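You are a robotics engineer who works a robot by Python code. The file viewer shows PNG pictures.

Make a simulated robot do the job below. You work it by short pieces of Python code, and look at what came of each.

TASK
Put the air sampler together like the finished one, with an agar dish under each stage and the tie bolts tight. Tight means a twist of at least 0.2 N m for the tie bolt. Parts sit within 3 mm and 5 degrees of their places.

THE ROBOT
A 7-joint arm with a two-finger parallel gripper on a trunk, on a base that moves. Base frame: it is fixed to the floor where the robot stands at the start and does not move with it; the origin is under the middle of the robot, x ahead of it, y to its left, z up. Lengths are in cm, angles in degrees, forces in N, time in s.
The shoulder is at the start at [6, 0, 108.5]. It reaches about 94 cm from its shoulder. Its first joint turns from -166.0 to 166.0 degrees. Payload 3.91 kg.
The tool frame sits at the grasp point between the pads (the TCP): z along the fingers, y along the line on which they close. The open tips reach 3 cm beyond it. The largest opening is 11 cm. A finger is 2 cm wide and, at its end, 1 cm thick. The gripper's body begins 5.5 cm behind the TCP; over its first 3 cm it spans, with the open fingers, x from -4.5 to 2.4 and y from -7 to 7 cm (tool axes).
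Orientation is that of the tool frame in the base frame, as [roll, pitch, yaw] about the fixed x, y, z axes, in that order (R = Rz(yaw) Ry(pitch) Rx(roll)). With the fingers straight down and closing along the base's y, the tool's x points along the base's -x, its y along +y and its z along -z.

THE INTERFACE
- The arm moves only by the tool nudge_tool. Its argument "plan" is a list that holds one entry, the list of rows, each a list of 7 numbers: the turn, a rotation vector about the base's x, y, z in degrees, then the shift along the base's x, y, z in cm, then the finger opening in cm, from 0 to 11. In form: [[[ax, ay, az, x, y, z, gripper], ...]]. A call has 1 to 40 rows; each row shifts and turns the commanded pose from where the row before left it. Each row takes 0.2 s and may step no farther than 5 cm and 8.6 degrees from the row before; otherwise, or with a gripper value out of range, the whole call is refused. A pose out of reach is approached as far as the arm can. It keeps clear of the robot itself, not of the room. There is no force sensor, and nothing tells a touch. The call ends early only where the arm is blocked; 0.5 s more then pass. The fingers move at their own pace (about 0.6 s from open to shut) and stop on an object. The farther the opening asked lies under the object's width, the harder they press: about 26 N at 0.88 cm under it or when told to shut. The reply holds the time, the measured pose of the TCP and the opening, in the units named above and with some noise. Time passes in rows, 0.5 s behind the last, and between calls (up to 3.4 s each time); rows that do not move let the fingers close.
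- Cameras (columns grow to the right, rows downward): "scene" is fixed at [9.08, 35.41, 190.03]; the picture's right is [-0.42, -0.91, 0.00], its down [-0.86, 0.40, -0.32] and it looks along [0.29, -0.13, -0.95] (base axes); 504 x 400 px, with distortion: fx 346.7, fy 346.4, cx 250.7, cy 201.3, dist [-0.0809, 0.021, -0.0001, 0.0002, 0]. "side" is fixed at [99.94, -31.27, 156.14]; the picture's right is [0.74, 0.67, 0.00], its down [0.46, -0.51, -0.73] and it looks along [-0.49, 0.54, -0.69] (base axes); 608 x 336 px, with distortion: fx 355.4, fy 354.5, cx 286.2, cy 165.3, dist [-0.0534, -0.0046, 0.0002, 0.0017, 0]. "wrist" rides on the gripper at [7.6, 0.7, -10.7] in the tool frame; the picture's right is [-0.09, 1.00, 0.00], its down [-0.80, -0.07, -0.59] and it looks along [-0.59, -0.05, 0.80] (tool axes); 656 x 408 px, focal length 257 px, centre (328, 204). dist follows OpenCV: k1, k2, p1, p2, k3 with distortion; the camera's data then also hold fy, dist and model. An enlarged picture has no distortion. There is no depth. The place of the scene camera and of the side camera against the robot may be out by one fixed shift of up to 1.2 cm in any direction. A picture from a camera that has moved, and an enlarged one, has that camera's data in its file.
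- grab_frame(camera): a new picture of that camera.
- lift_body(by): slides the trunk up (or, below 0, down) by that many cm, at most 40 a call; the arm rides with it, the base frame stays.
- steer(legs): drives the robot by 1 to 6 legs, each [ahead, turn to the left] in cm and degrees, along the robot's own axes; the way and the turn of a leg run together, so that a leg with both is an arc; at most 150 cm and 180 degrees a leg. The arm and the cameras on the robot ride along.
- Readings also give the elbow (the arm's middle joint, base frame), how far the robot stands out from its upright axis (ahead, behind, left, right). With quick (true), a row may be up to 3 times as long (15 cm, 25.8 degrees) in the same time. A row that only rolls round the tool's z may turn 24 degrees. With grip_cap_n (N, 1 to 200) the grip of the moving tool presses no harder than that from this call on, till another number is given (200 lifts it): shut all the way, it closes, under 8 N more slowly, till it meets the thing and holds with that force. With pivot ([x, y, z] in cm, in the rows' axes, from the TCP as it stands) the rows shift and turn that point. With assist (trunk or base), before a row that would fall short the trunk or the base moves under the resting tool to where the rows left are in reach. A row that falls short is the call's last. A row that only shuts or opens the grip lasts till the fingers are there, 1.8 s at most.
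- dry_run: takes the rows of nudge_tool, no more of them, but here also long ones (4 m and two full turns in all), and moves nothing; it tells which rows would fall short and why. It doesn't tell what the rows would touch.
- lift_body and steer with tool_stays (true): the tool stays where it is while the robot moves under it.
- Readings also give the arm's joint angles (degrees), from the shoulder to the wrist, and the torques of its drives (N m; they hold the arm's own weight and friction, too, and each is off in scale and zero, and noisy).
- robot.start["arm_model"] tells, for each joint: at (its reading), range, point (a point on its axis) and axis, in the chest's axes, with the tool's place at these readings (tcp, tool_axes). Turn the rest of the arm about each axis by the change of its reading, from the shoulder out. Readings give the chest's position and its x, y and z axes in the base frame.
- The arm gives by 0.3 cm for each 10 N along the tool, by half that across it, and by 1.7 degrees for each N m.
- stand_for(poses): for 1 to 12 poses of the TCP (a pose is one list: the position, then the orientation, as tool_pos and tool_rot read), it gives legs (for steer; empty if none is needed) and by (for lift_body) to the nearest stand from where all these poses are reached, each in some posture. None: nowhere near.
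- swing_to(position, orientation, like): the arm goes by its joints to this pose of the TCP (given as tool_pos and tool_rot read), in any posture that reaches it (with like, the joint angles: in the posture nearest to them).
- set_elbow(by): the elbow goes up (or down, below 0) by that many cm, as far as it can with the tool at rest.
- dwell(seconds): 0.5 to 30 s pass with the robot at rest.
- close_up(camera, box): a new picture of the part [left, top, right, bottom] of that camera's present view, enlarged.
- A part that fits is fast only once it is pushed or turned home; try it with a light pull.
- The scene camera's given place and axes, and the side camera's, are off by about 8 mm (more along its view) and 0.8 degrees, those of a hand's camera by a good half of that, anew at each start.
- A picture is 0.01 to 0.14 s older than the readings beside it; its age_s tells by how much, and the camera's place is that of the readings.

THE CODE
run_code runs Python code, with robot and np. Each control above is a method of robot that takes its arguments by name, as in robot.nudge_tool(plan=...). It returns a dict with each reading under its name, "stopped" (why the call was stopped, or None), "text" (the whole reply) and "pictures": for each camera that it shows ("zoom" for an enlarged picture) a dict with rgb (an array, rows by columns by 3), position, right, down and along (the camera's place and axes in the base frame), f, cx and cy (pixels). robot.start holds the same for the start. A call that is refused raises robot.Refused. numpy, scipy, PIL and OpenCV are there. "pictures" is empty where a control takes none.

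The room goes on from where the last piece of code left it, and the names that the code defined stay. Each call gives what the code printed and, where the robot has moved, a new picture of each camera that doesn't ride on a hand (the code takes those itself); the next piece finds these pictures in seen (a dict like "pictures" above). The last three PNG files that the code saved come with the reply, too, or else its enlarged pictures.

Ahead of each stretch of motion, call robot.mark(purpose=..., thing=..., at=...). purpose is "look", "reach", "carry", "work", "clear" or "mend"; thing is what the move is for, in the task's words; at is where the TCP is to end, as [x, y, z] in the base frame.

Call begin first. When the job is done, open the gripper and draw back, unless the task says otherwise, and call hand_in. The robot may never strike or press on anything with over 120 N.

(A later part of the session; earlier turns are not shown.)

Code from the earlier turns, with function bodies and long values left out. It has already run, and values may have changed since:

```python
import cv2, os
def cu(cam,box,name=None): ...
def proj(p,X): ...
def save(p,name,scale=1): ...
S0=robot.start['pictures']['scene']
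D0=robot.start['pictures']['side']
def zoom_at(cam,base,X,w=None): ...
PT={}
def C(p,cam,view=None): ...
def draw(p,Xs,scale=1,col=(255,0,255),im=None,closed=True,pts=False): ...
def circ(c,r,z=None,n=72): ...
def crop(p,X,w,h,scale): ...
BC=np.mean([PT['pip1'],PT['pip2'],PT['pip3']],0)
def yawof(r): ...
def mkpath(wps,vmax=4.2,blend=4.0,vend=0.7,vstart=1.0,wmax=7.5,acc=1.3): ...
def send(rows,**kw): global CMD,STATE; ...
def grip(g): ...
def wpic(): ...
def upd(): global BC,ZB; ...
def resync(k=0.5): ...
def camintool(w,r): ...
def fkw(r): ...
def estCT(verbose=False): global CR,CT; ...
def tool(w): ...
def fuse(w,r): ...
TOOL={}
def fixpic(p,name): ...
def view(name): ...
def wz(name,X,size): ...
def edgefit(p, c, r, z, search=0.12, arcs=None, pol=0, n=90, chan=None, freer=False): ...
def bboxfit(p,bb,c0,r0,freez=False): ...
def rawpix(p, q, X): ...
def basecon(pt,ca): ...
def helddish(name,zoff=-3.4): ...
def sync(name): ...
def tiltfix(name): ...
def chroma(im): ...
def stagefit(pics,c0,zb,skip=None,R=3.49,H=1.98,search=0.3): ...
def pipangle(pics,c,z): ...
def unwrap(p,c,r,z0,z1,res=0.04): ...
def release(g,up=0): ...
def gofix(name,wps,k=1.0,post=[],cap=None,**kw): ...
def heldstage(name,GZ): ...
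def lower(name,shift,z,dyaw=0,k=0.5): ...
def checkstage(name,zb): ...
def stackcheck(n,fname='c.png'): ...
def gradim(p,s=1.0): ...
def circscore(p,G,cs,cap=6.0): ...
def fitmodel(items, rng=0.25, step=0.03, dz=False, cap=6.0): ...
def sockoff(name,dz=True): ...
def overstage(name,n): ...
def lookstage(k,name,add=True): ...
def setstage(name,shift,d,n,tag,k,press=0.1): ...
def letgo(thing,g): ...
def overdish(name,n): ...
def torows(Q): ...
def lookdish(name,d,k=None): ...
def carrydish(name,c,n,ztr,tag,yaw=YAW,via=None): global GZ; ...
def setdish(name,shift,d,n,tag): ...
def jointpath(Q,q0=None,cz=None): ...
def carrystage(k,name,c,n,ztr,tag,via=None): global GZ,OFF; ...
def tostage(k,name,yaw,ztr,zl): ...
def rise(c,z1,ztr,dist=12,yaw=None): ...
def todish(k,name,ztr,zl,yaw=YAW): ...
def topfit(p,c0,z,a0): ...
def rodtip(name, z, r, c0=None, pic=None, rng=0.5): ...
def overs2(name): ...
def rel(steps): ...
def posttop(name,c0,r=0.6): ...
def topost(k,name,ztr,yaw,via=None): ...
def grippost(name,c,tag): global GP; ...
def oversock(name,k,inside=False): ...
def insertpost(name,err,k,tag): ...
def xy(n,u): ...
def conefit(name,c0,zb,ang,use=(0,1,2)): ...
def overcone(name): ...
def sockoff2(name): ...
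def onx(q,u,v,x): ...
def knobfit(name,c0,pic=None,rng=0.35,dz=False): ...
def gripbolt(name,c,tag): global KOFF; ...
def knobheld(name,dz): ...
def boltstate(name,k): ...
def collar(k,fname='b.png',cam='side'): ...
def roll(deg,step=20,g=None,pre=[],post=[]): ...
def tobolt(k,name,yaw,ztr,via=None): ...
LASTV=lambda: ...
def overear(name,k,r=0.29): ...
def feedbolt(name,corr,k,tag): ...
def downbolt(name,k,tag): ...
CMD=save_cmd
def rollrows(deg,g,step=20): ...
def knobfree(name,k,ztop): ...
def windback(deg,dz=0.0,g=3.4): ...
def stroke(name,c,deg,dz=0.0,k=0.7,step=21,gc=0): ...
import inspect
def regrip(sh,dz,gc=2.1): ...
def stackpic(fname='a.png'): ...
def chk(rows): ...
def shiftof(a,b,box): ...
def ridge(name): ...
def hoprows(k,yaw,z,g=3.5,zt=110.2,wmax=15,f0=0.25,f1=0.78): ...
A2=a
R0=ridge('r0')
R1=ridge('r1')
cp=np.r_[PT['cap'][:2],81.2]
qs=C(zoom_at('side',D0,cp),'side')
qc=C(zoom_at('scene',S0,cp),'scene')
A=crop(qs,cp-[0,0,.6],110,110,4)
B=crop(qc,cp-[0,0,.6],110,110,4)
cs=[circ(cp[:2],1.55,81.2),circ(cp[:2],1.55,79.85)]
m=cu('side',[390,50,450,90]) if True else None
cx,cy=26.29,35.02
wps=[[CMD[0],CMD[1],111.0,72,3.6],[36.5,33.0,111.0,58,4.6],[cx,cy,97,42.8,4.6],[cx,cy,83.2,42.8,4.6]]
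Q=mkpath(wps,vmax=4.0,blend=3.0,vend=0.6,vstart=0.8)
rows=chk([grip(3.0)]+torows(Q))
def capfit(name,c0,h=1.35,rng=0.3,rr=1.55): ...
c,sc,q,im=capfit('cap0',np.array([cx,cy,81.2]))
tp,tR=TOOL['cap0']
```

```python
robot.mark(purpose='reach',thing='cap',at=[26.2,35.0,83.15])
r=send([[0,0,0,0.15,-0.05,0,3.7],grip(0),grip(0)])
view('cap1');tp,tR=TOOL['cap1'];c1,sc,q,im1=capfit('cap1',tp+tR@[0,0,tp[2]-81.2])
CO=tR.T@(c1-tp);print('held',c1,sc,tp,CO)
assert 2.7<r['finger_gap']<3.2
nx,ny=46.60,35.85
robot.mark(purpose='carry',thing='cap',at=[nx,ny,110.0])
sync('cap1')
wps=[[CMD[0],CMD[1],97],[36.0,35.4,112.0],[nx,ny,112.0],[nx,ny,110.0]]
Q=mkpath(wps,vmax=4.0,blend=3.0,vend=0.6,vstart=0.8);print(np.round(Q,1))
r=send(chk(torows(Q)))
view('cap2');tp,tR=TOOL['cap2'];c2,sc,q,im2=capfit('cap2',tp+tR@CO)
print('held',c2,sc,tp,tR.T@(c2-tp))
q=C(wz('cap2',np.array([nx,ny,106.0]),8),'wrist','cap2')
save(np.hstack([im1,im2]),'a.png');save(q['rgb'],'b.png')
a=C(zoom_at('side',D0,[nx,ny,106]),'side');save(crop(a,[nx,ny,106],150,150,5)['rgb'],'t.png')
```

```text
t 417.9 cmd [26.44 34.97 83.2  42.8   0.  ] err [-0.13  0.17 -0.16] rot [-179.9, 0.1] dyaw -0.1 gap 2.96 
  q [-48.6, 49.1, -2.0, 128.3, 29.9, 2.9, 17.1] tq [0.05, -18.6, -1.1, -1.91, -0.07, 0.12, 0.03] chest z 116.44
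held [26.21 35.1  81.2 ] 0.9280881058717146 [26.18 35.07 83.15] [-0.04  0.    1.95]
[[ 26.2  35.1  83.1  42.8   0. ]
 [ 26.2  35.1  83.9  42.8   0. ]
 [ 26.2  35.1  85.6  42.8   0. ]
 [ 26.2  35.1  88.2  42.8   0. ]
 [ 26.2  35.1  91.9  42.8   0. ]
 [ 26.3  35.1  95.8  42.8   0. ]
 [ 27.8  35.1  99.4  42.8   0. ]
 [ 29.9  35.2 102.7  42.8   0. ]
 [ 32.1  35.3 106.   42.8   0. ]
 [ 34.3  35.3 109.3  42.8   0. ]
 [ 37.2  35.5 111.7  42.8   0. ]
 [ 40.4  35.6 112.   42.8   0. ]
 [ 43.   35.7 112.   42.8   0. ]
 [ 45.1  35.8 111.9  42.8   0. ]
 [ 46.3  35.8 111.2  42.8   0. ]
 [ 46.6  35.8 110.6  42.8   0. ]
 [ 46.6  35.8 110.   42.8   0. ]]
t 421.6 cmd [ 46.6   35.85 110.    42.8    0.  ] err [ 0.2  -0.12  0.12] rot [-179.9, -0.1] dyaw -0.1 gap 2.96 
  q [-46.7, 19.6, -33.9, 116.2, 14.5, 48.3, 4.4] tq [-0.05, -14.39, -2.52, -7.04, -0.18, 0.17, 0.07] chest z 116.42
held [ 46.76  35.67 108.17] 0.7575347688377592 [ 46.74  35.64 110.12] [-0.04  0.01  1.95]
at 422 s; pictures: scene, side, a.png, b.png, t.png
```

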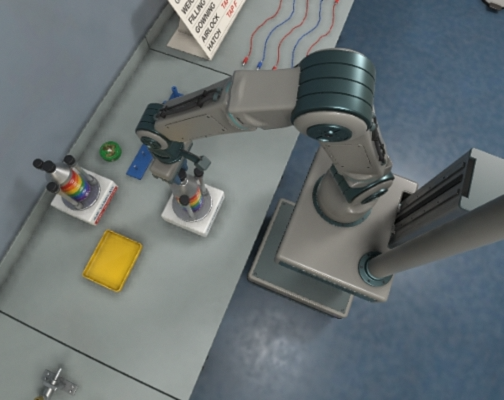

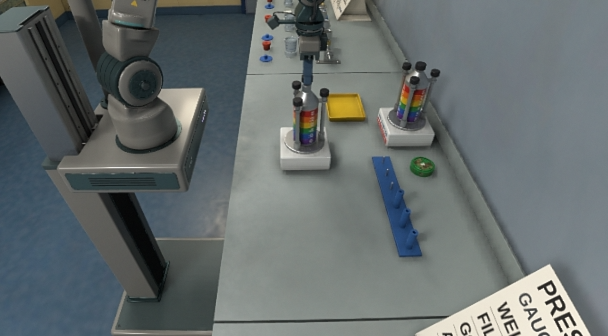

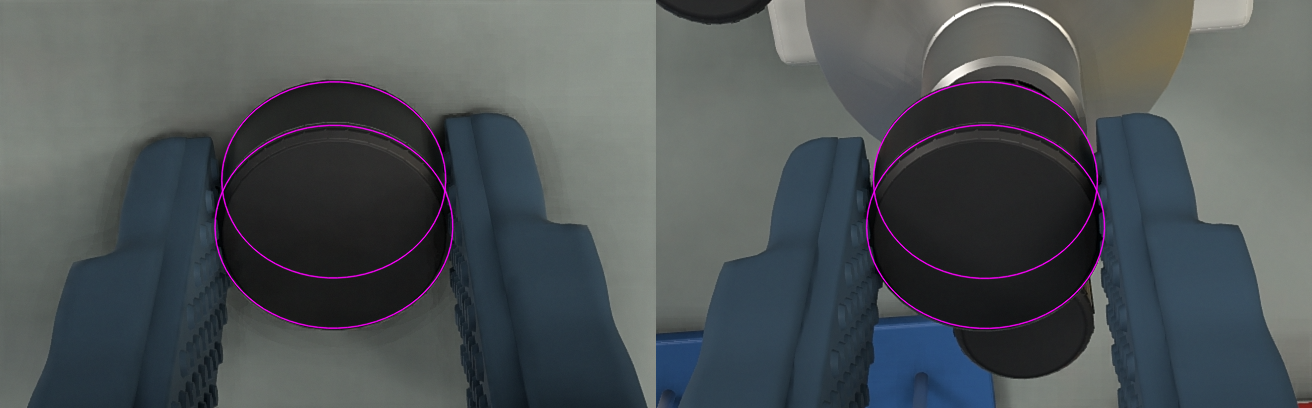

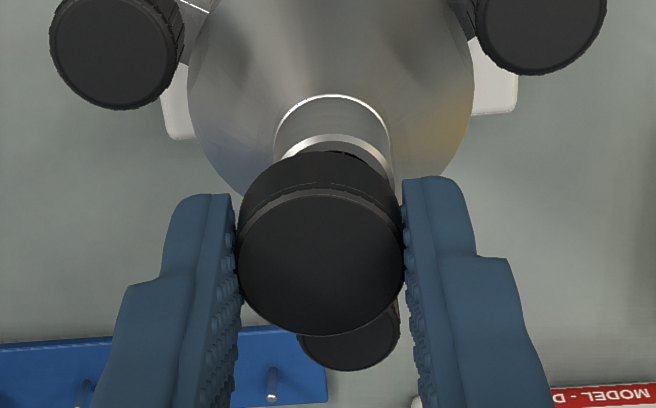

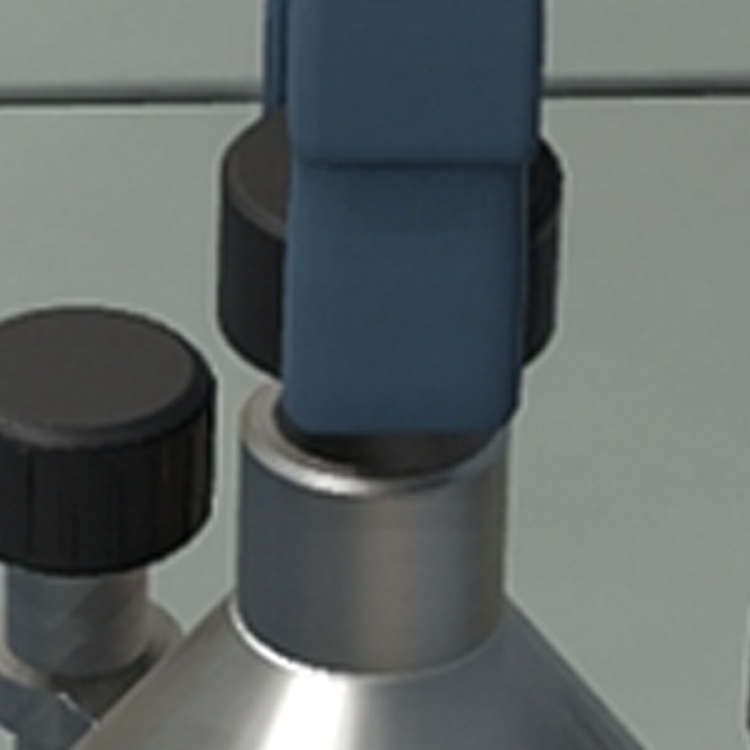

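```python
def silx(p,c,r,z0,z1):
    # lateral offset (along picture right) of a vertical cylinder from its two silhouette edges
    g=cv2.GaussianBlur(cv2.cvtColor(np.asarray(p['rgb']).astype(np.uint8),cv2.COLOR_RGB2GRAY).astype(np.float32),(0,0),1.5)
    gx=np.abs(cv2.Sobel(g,cv2.CV_32F,1,0))
    v=np.r_[c[:2],0]-np.r_[p['position'][:2],0];v/=np.linalg.norm(v);n=np.array([v[1],-v[0],0])
    out=[]
    for s in(-1,1):
        ds=np.arange(-0.3,0.3,0.005);sc=[]
        for d in ds:
            X=np.array([np.r_[c[:2],z]+n*(s*r+d) for z in np.linspace(z0,z1,12)]);uv=proj(p,X).astype(np.float32)
            sc.append(cv2.remap(gx,uv[None,:,0],uv[None,:,1],cv2.INTER_LINEAR).sum())
        out.append(ds[np.argmax(sc)])
    return n,np.mean(out),r+(out[1]-out[0])/2
def capoff(name,zn=105.6):
    tp,tR=TOOL[name];c,sc,q,im=capfit(name,tp+tR@CO)
    q=C(wz(name,np.array([nx,ny,105.5]),5.5),'wrist',name);a0=CMD[3]+180
    cs=[(np.r_[nx,ny,zn-2.0],1.25,[(a0-70,a0+70)]),(np.r_[nx,ny,zn-0.1],1.25,[(a0-50,a0+50)])]
    e,s2=fitmodel([(q,cs)],rng=0.3,step=0.035,cap=8)
    nk=np.r_[nx,ny]+e;d=c[:2]-nk
    a=crop(C(zoom_at('side',D0,[nx,ny,106]),'side'),[nx,ny,106],150,150,5)
    n,o1,r1=silx(a,np.r_[nx,ny],1.55,c[2]-1.1,c[2]-0.4);n,o2,r2=silx(a,np.r_[nx,ny],1.25,zn-1.7,zn-0.9)
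    t=np.array([-n[1],n[0]])
    print('cap',c,'neck',nk,round(s2,2),'wrist: cap-neck',d,'along n %.2f t %.2f'%(d@n[:2],d@t),'| side along n %.2f'%(o1-o2),'r',round(r1,2),round(r2,2),'n',n[:2])
    save(np.hstack([draw(q,[circ(nk,1.25,zn-2),circ(nk,1.25,zn-0.1),circ(c[:2],1.55,c[2]-1.32)]),cv2.resize(a['rgb'],(408,408))]),'a.png')
    return n[:2]*(o1-o2)+t*(d@t)
off=capoff('cap2');print(off)
```

```text
cap [ 46.76  35.67 108.17] neck [46.55 35.83] 1.0 wrist: cap-neck [ 0.21 -0.16] along n 0.07 t -0.26 | side along n 0.06 r 1.54 1.25 n [0.78 0.62]
[ 0.21 -0.16]
at 422 s; pictures: a.png
```

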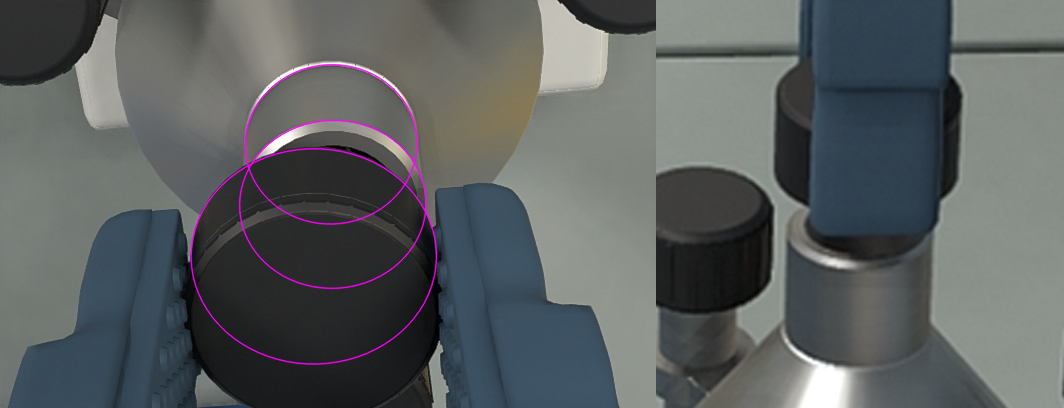

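```python
robot.mark(purpose='carry',thing='cap',at=[46.55,35.83,107.9])
r=rel([(-0.12,0.09,-0.35),(-0.09,0.07,-0.35),(0,0,-0.25)])
view('cap3');off=capoff('cap3');print(off,TOOL['cap3'][0],tiltfix('cap3'))
```

```text
t 422.5 cmd [ 46.39  36.01 109.05  42.8    0.  ] err [ 0.01 -0.1   0.1 ] rot [-179.9, -0.1] dyaw -0.1 gap 2.96 
  q [-46.4, 20.7, -33.2, 116.6, 15.4, 46.9, 4.1] tq [0.56, -14.17, -2.47, -6.98, -0.07, 0.02, -0.04] chest z 116.42
cap [ 46.49  35.93 107.15] neck [46.45 35.78] 0.61 wrist: cap-neck [0.04 0.15] along n 0.13 t 0.09 | side along n 0.02 r 1.54 1.25 n [0.78 0.62]
[-0.04  0.08] [ 46.47  35.9  109.1 ] [ 0.04 -0.06  0.  ]
at 423 s; pictures: scene, side, a.png
```

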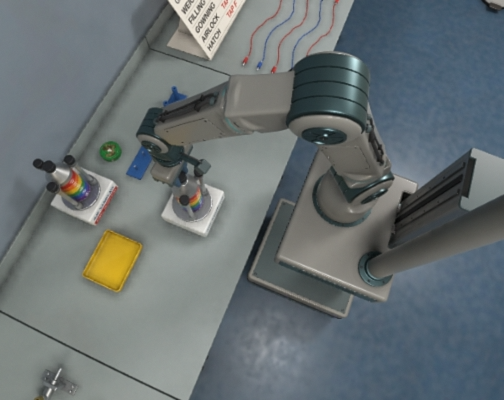

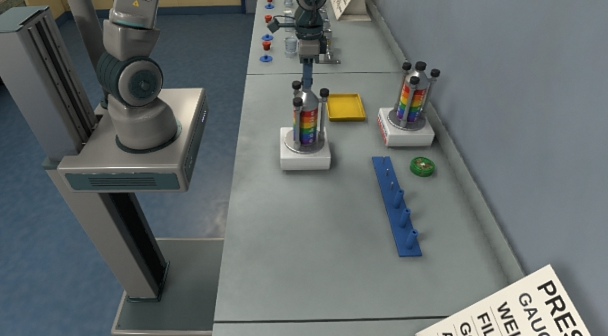

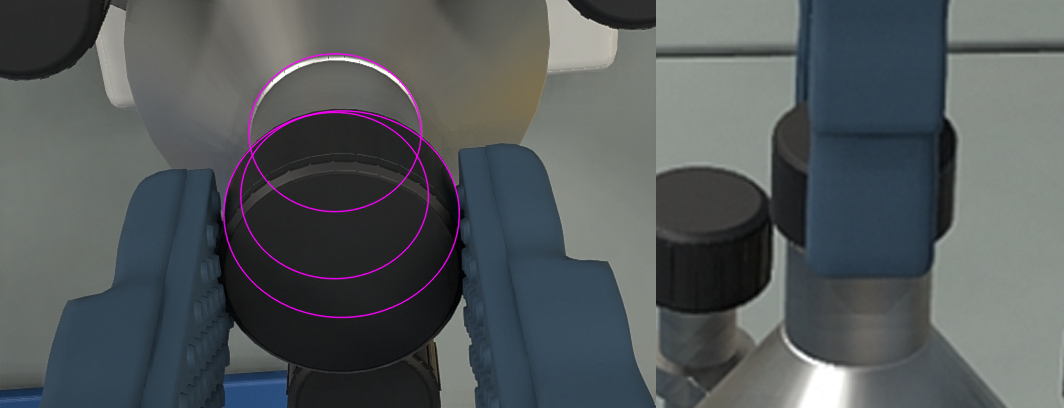

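```python
robot.mark(purpose='work',thing='cap',at=[46.52,35.84,107.8])
r=rel([(0.04,-0.05,-0.15),(0,0,-0.2),(0,0,-0.25),(0,0,-0.25),(0,0,-0.25),(0,0,-0.2)])
view('cap4');tp,tR=TOOL['cap4'];c,sc,q,im=capfit('cap4',tp+tR@CO);print(tp,c,tR.T@(c-tp),sc)
a=crop(C(zoom_at('side',D0,[nx,ny,106]),'side'),[nx,ny,105],150,150,5)
save(np.hstack([im,cv2.resize(a['rgb'],(408,408))]),'a.png')
save(draw(a,[circ([nx-0.05,ny],1.55,z) for z in (104.5,105.85)]),'b.png')
```

```text
t 424.0 cmd [ 46.43  35.96 107.75  42.8    0.  ] err [ 0.18 -0.05  0.07] rot [-179.9, -0.1] dyaw 0.0 gap 2.96 
  q [-45.7, 22.0, -32.4, 117.4, 16.4, 45.1, 3.1] tq [0.36, -13.95, -2.26, -6.45, 0.06, -0.05, -0.04] chest z 116.42
[ 46.47  35.83 107.8 ] [ 46.49  35.86 105.85] [-0.04  0.    1.95] 0.8371690991561361
at 424 s; pictures: scene, side, a.png, b.png
```

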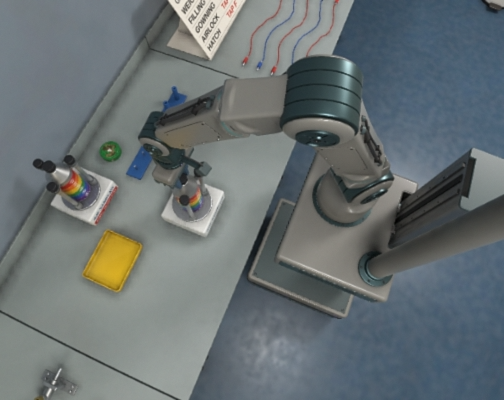

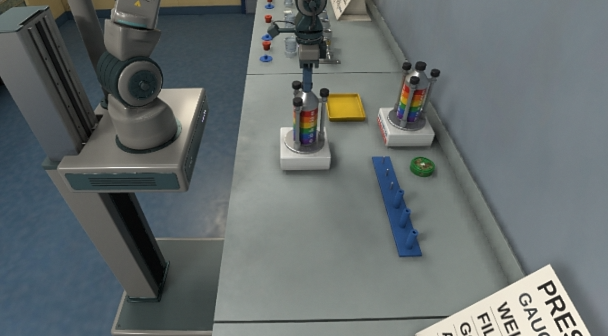

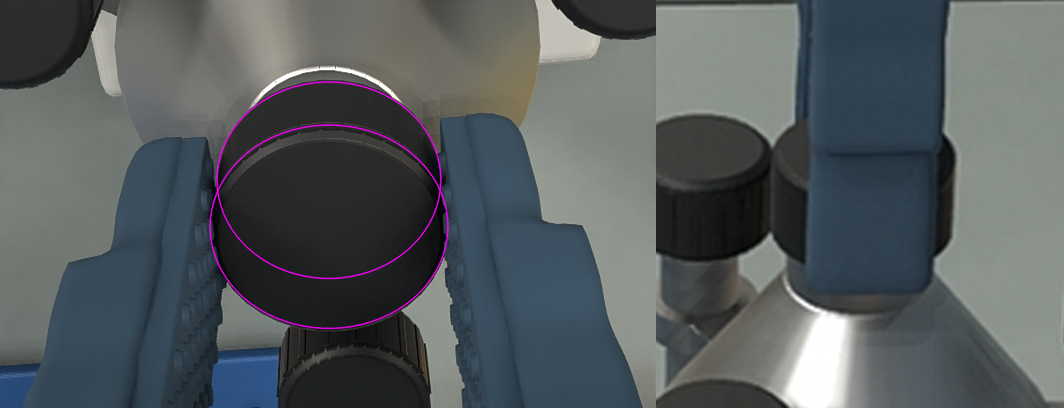

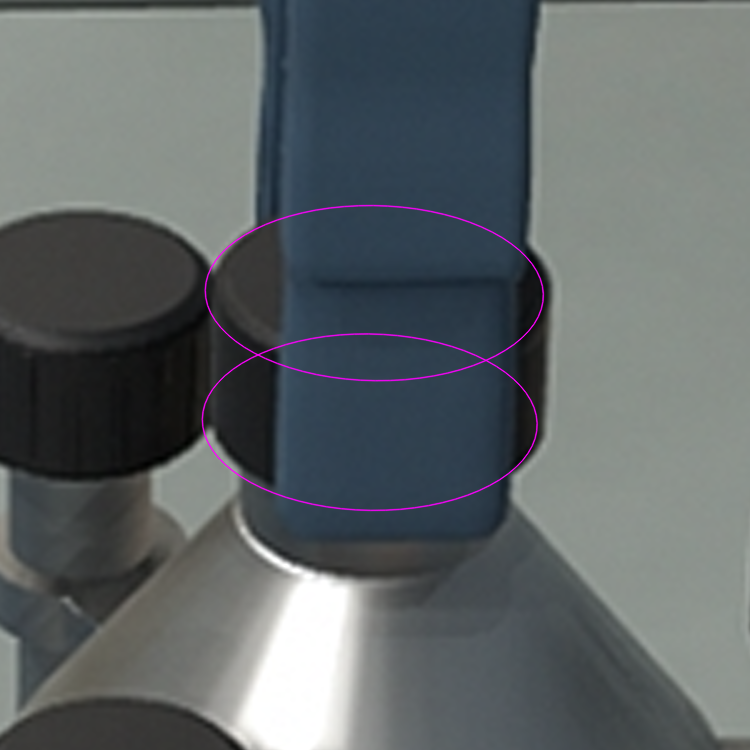

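```python
r=rel([(0,0,-0.2),(0,0,-0.2),(0,0,-0.15)])
view('cap5');tp,tR=TOOL['cap5'];c,sc,q,im=capfit('cap5',tp+tR@CO);print(tp,c,tR.T@(c-tp),sc)
a2=crop(C(zoom_at('side',D0,[nx,ny,106]),'side'),[nx,ny,105],150,150,5)
save(np.hstack([im,cv2.resize(a2['rgb'],(408,408))]),'a.png')
save(np.hstack([a['rgb'],a2['rgb']]),'b.png')
```

```text
t 424.8 cmd [ 46.43  35.96 107.2   42.8    0.  ] err [ 0.15 -0.12  0.55] rot [-180.0, 0.1] dyaw -0.1 gap 2.96 
  q [-45.5, 22.1, -32.3, 117.5, 16.6, 44.7, 3.0] tq [0.21, -10.53, -1.94, -4.81, 0.2, -0.34, -0.06] chest z 116.5
[ 46.64  35.83 107.76] [ 46.67  35.86 105.81] [-0.04  0.    1.95] 0.8143390192724974
at 425 s; pictures: scene, side, a.png, b.png
```

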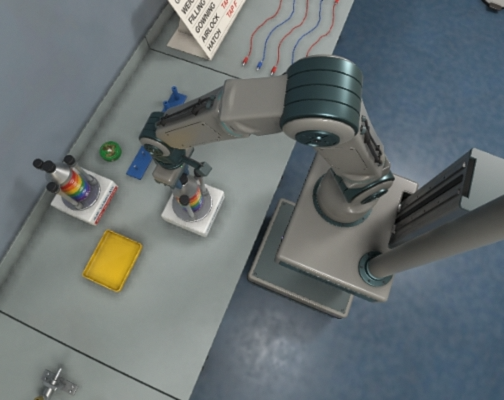

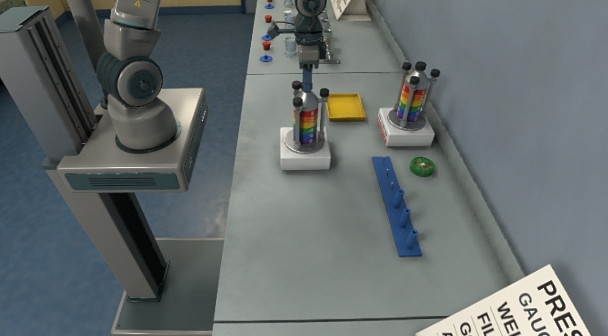

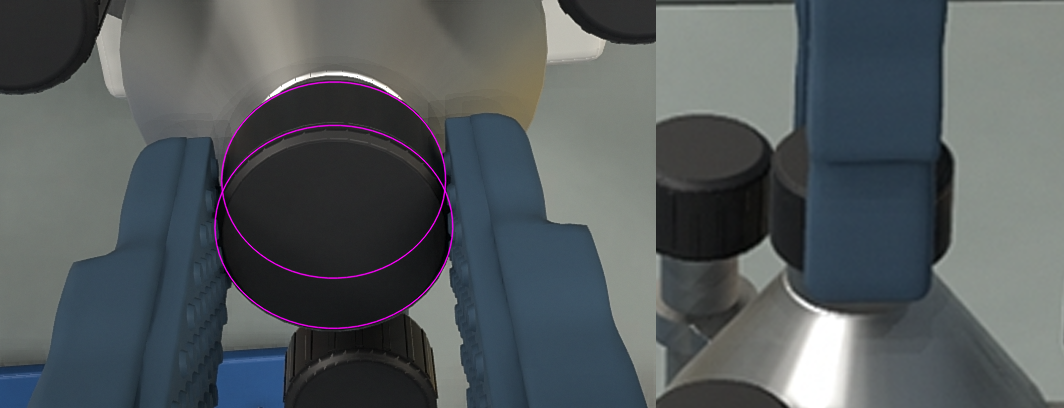

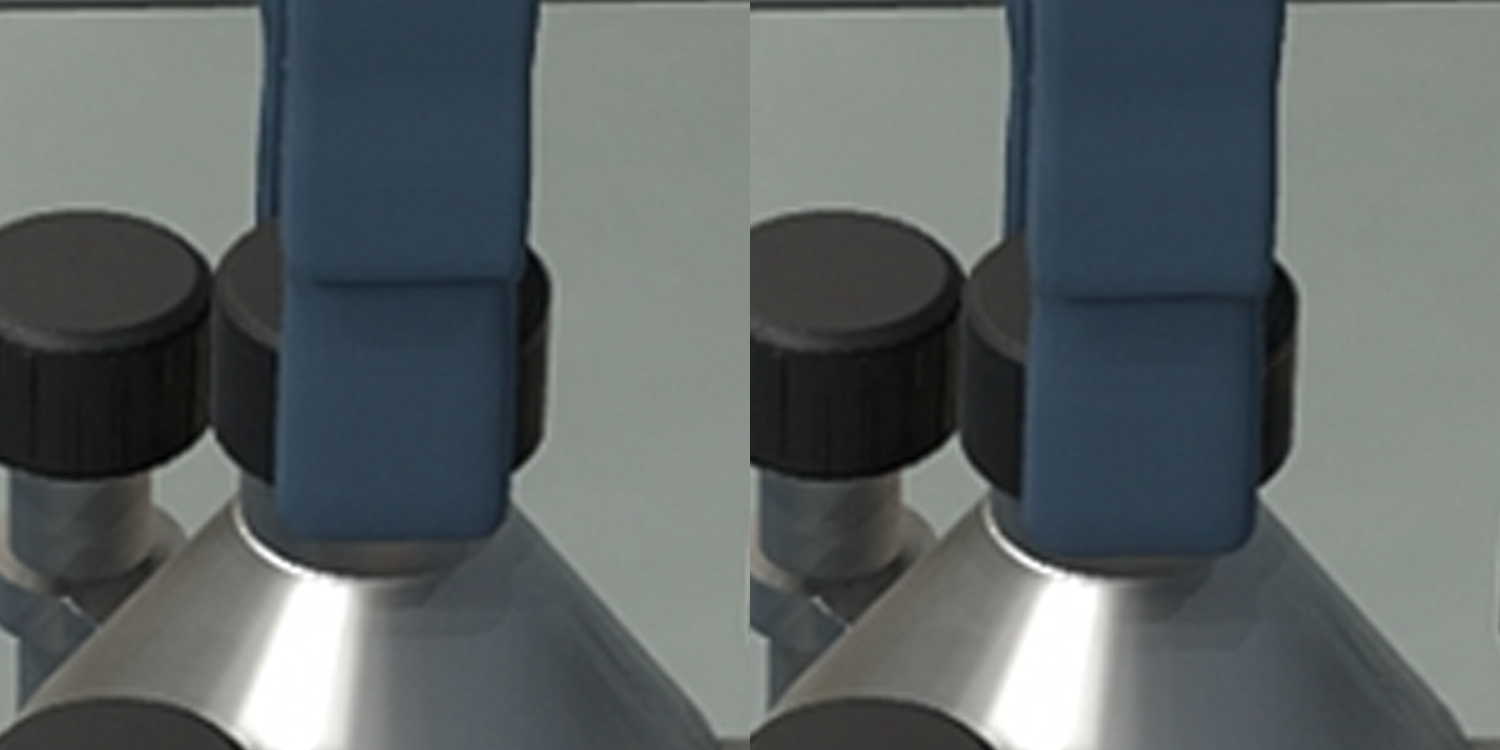

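```python
def zscan(q,c,r,zs,half=55,cap=4):
    G=gradim(q,2);v=q['position']-np.r_[c[:2],0];a0=np.degrees(np.arctan2(v[1],v[0]))
    return np.array([circscore(q,G,[(np.r_[c[:2],z],r,[(a0-half,a0+half)])],cap=cap) for z in zs])
fc=PT['fcap'];print(fc)
m=crop(C(zoom_at('side',D0,fc),'side'),fc-[0,0,1],130,130,6)
v=m['position']-fc;a0=np.degrees(np.arctan2(v[1],v[0]))
e,s=fitmodel([(m,[(fc-[0,0,.08],1.55,[(a0+100,a0+260)]),(fc-[0,0,1.33],1.55,[(a0-80,a0+80)])])],rng=0.3,step=0.04,cap=3)
fc2=fc+np.r_[e,0];print(fc2,s)
dzs=(0.08,1.33)
ims=draw(m,[circ(fc2[:2],1.55,fc2[2]-d) for d in dzs]+[circ(fc2[:2],1.25,fc2[2]-d) for d in (2.2,)])
mine=np.array([46.55,35.84,105.7])
a3=crop(C(zoom_at('side',D0,[nx,ny,106]),'side'),mine-[0,0,1],130,130,6)
im2=draw(a3,[circ(mine[:2],1.55,mine[2]-d) for d in dzs]+[circ(mine[:2],1.25,mine[2]-d) for d in (2.2,)])
save(np.hstack([m['rgb'],ims]),'a.png');save(np.hstack([a3['rgb'],im2]),'b.png')
```

```text
[ 64.67  66.61 105.84]
[ 64.63  66.85 105.84] 0.6746727273015966
at 425 s; pictures: a.png, b.png
```

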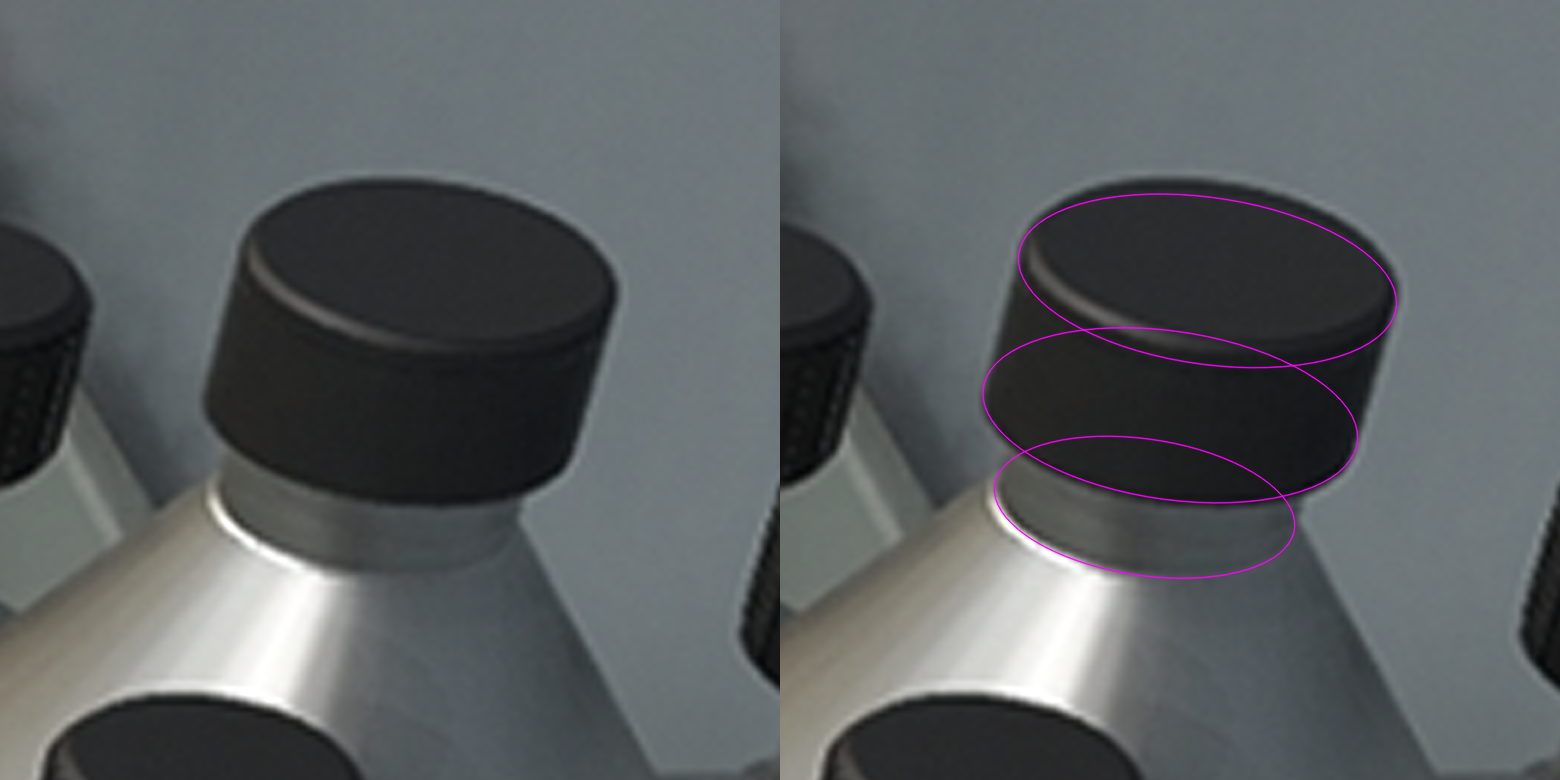

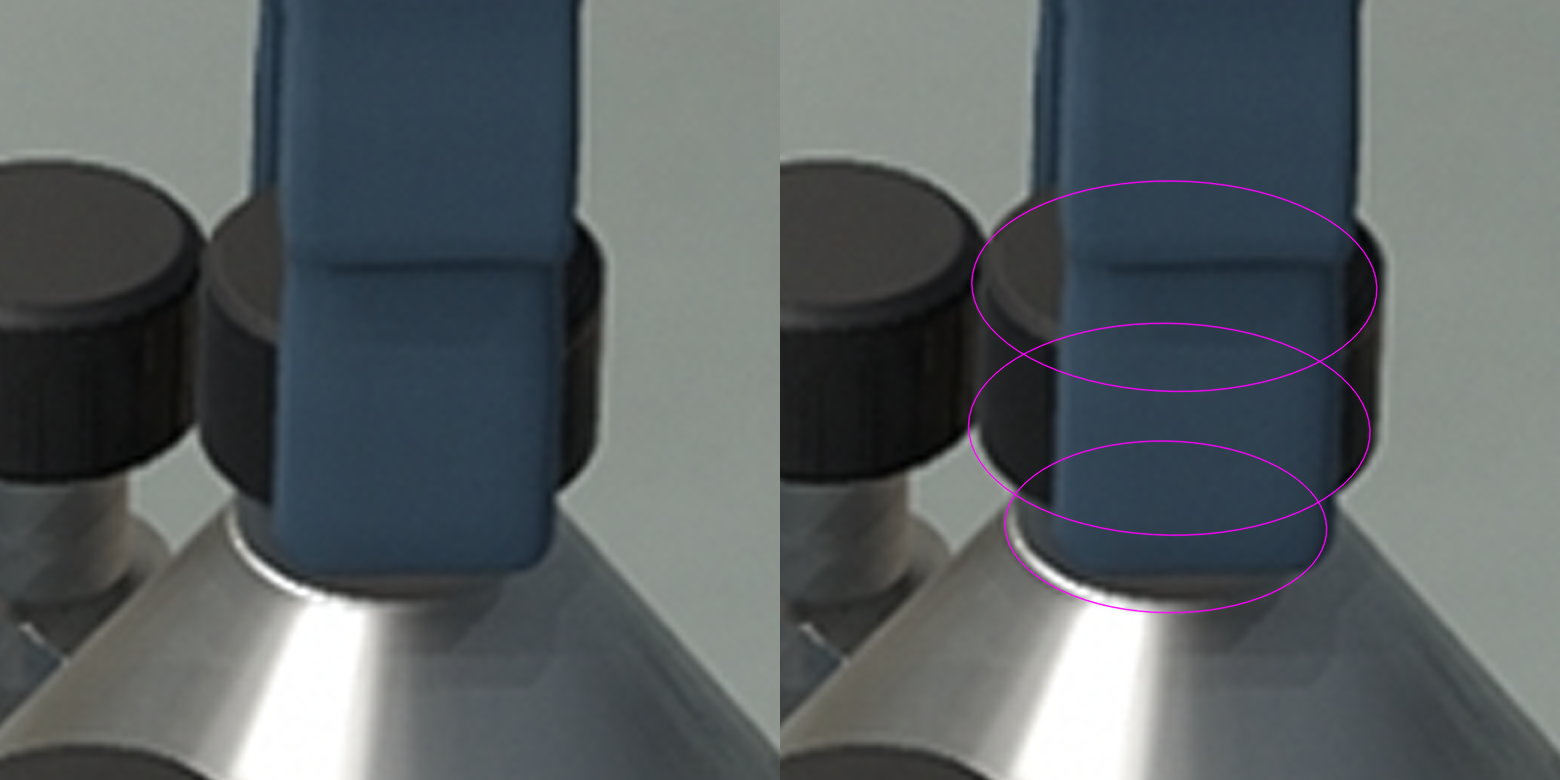

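```python
robot.mark(purpose='work',thing='cap',at=[46.52,35.84,107.8])
r=rel([(0,0,0.25),(0,0,0.25),(0,0,0.15)])
view('cap6');tp,tR=TOOL['cap6'];c,sc,q,im=capfit('cap6',tp+tR@CO);print(tp,c,tR.T@(c-tp),sc)
a4=crop(C(zoom_at('side',D0,[nx,ny,106]),'side'),mine-[0,0,1],130,130,6)
print('cap',shiftof(a3,a4,(190,400,280,500)),shiftof(a3,a4,(555,400,620,490)),'finger',shiftof(a3,a4,(270,500,560,580)),'cone',shiftof(a3,a4,(100,600,400,700)))
save(np.hstack([a3['rgb'],a4['rgb']]),'b.png')
```

```text
t 425.6 cmd [ 46.43  35.96 107.85  42.8    0.  ] err [ 0.15 -0.12 -0.1 ] rot [-180.0, 0.0] dyaw 0.0 gap 2.96 
  q [-45.6, 21.9, -32.3, 117.6, 16.4, 44.8, 3.1] tq [0.07, -17.1, -2.87, -8.02, -0.1, 0.07, 0.04] chest z 116.3
[ 46.6   35.8  107.68] [ 46.62  35.83 105.73] [-0.04  0.01  1.95] 0.8158782515832121
cap (np.int64(0), np.int64(0), 1.0) (np.int64(0), np.int64(0), 1.0) finger (np.int64(0), np.int64(0), 1.0) cone (np.int64(0), np.int64(0), 1.0)
at 426 s; pictures: scene, side, b.png
```

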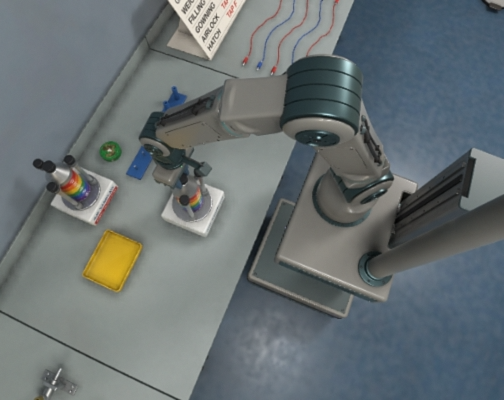

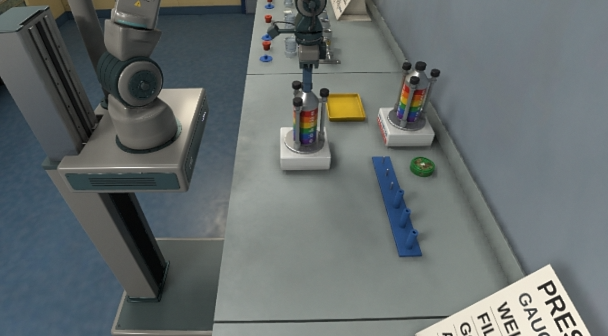

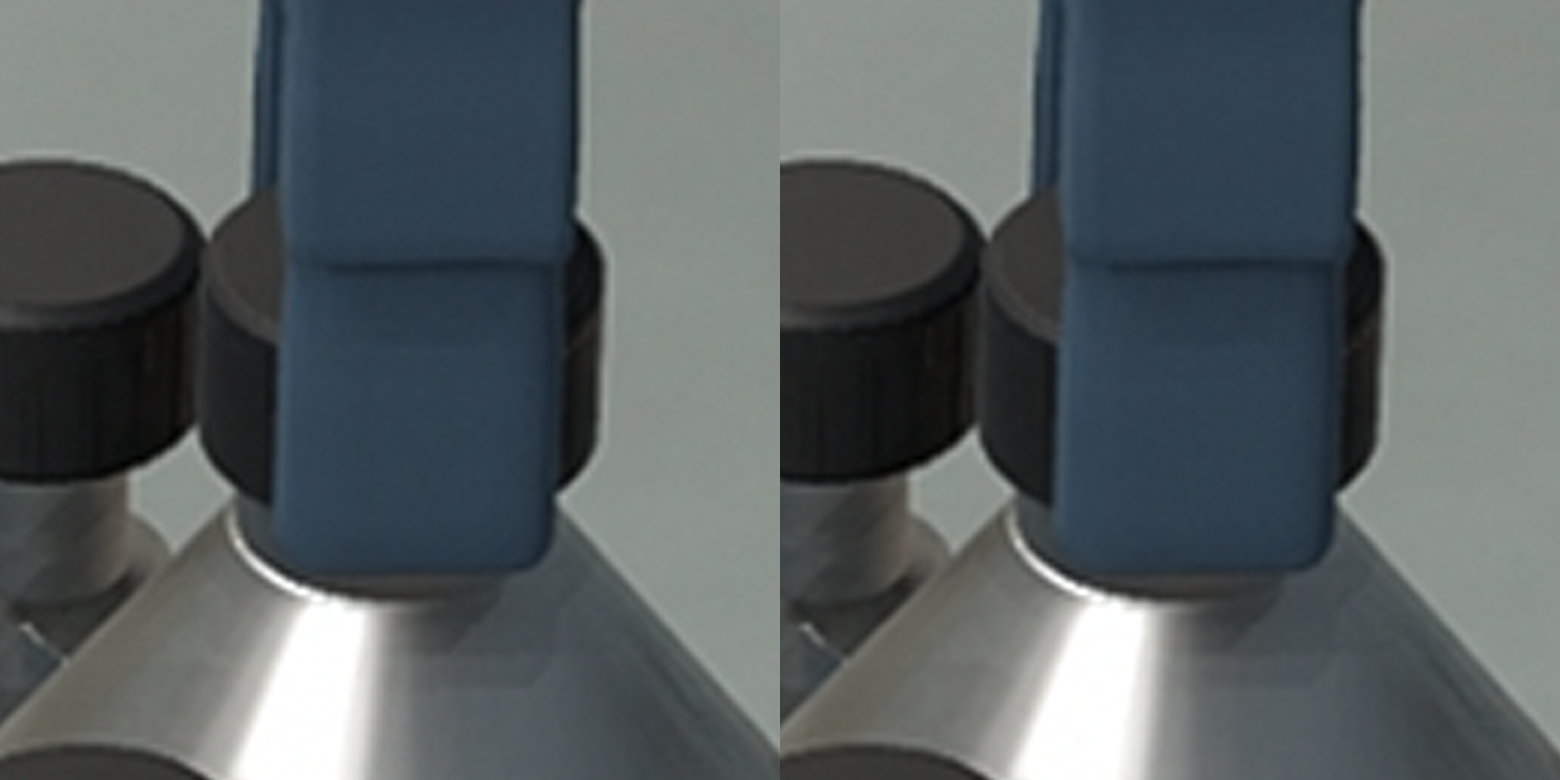

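```python
end=[37.0,27.0,121.0]
robot.mark(purpose='clear',thing='cap',at=end)
Q=mkpath([[CMD[0],CMD[1],114.5,42.8,4.6],[*end,42.8,6.0]],vmax=3.5,blend=3.0,vend=0.8,vstart=0.8);Q[1:4,4]=4.4
r=send(chk([grip(4.4)]+torows(Q)))
a=C(zoom_at('side',D0,[BC[0],BC[1],96],w=220),'side');m=C(zoom_at('side',D0,[fc[0],fc[1],96],w=220),'side')
A=crop(a,[BC[0],BC[1],94],220,320,2.6)['rgb'];M=crop(m,[fc[0],fc[1],94],220,320,2.6)['rgb']
save(np.hstack([A,M]),'a.png')
b=stackpic('t.png')
w=wpic();save(w['rgb'],'b.png')
```

```text
t 428.7 cmd [ 37.   27.  121.   42.8   6. ] err [ 0.33 -0.13  0.02] rot [-179.8, 0.1] dyaw -0.2 gap 6.0 
  q [-61.0, -10.5, -31.3, 126.6, -6.3, 62.6, 32.9] tq [0.52, -4.52, -0.02, -8.04, 0.02, 0.12, -0.03] chest z 116.31
at 429 s; pictures: scene, side, a.png, t.png, b.png
```

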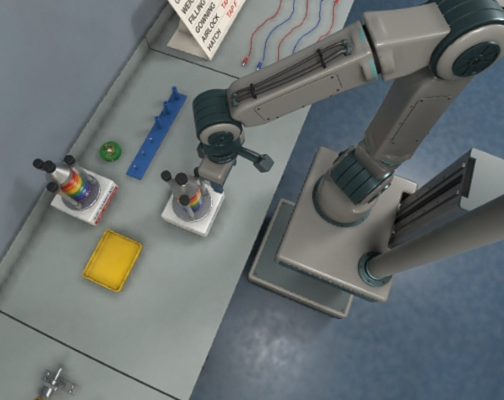

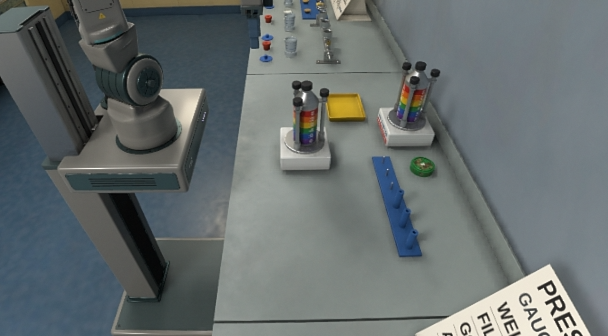

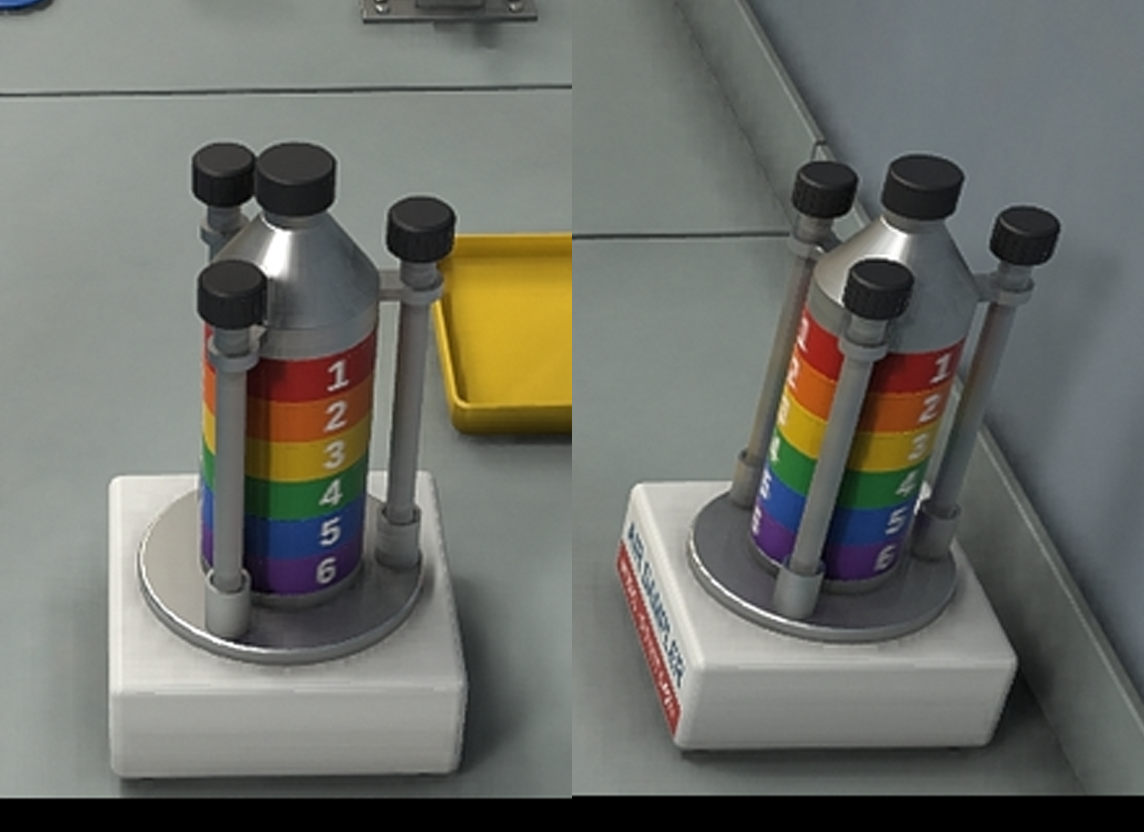

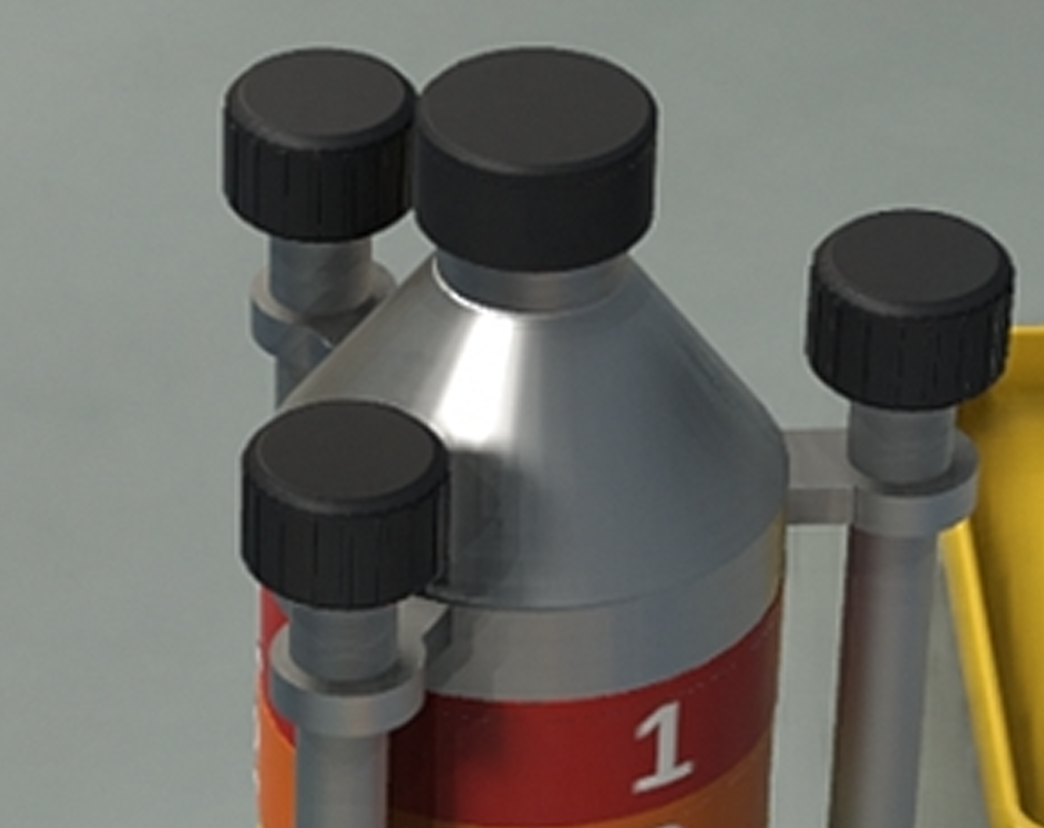

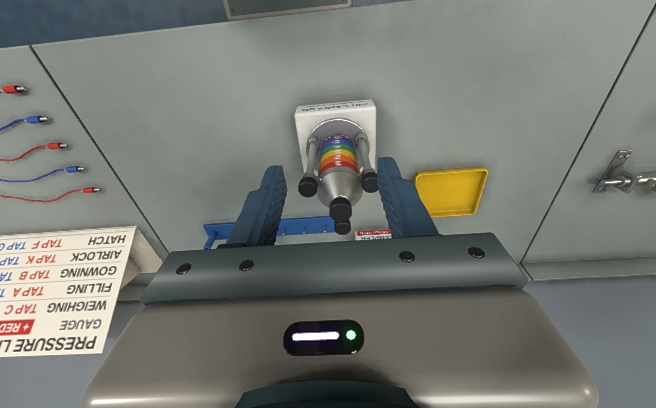

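```python
print('far knob since tightening',shiftof(A2,b,(805,200,1018,410)),'right knob',shiftof(A2,b,(240,395,455,610)))
s=robot.grab_frame(camera='scene')['pictures']['scene'];d=robot.grab_frame(camera='side')['pictures']['side']
u=lambda p:np.asarray(p['rgb']).astype(np.uint8)
save(cv2.resize(np.hstack([u(robot.start['pictures']['scene'])[:,:300],u(s)[:,:300]]),None,fx=2.2,fy=2.2,interpolation=cv2.INTER_CUBIC),'a.png')
save(cv2.resize(np.hstack([u(robot.start['pictures']['side'])[:,200:540],u(d)[:,200:540]]),None,fx=2.2,fy=2.2,interpolation=cv2.INTER_CUBIC),'b.png')
view('fin');z=C(wz('fin',np.r_[BC[:2],96],22),'wrist','fin');save(z['rgb'],'t.png')
```

```text
far knob since tightening (np.int64(0), np.int64(0), 0.99) right knob (np.int64(0), np.int64(0), 0.99)
at 429 s; pictures: a.png, b.png, t.png
```

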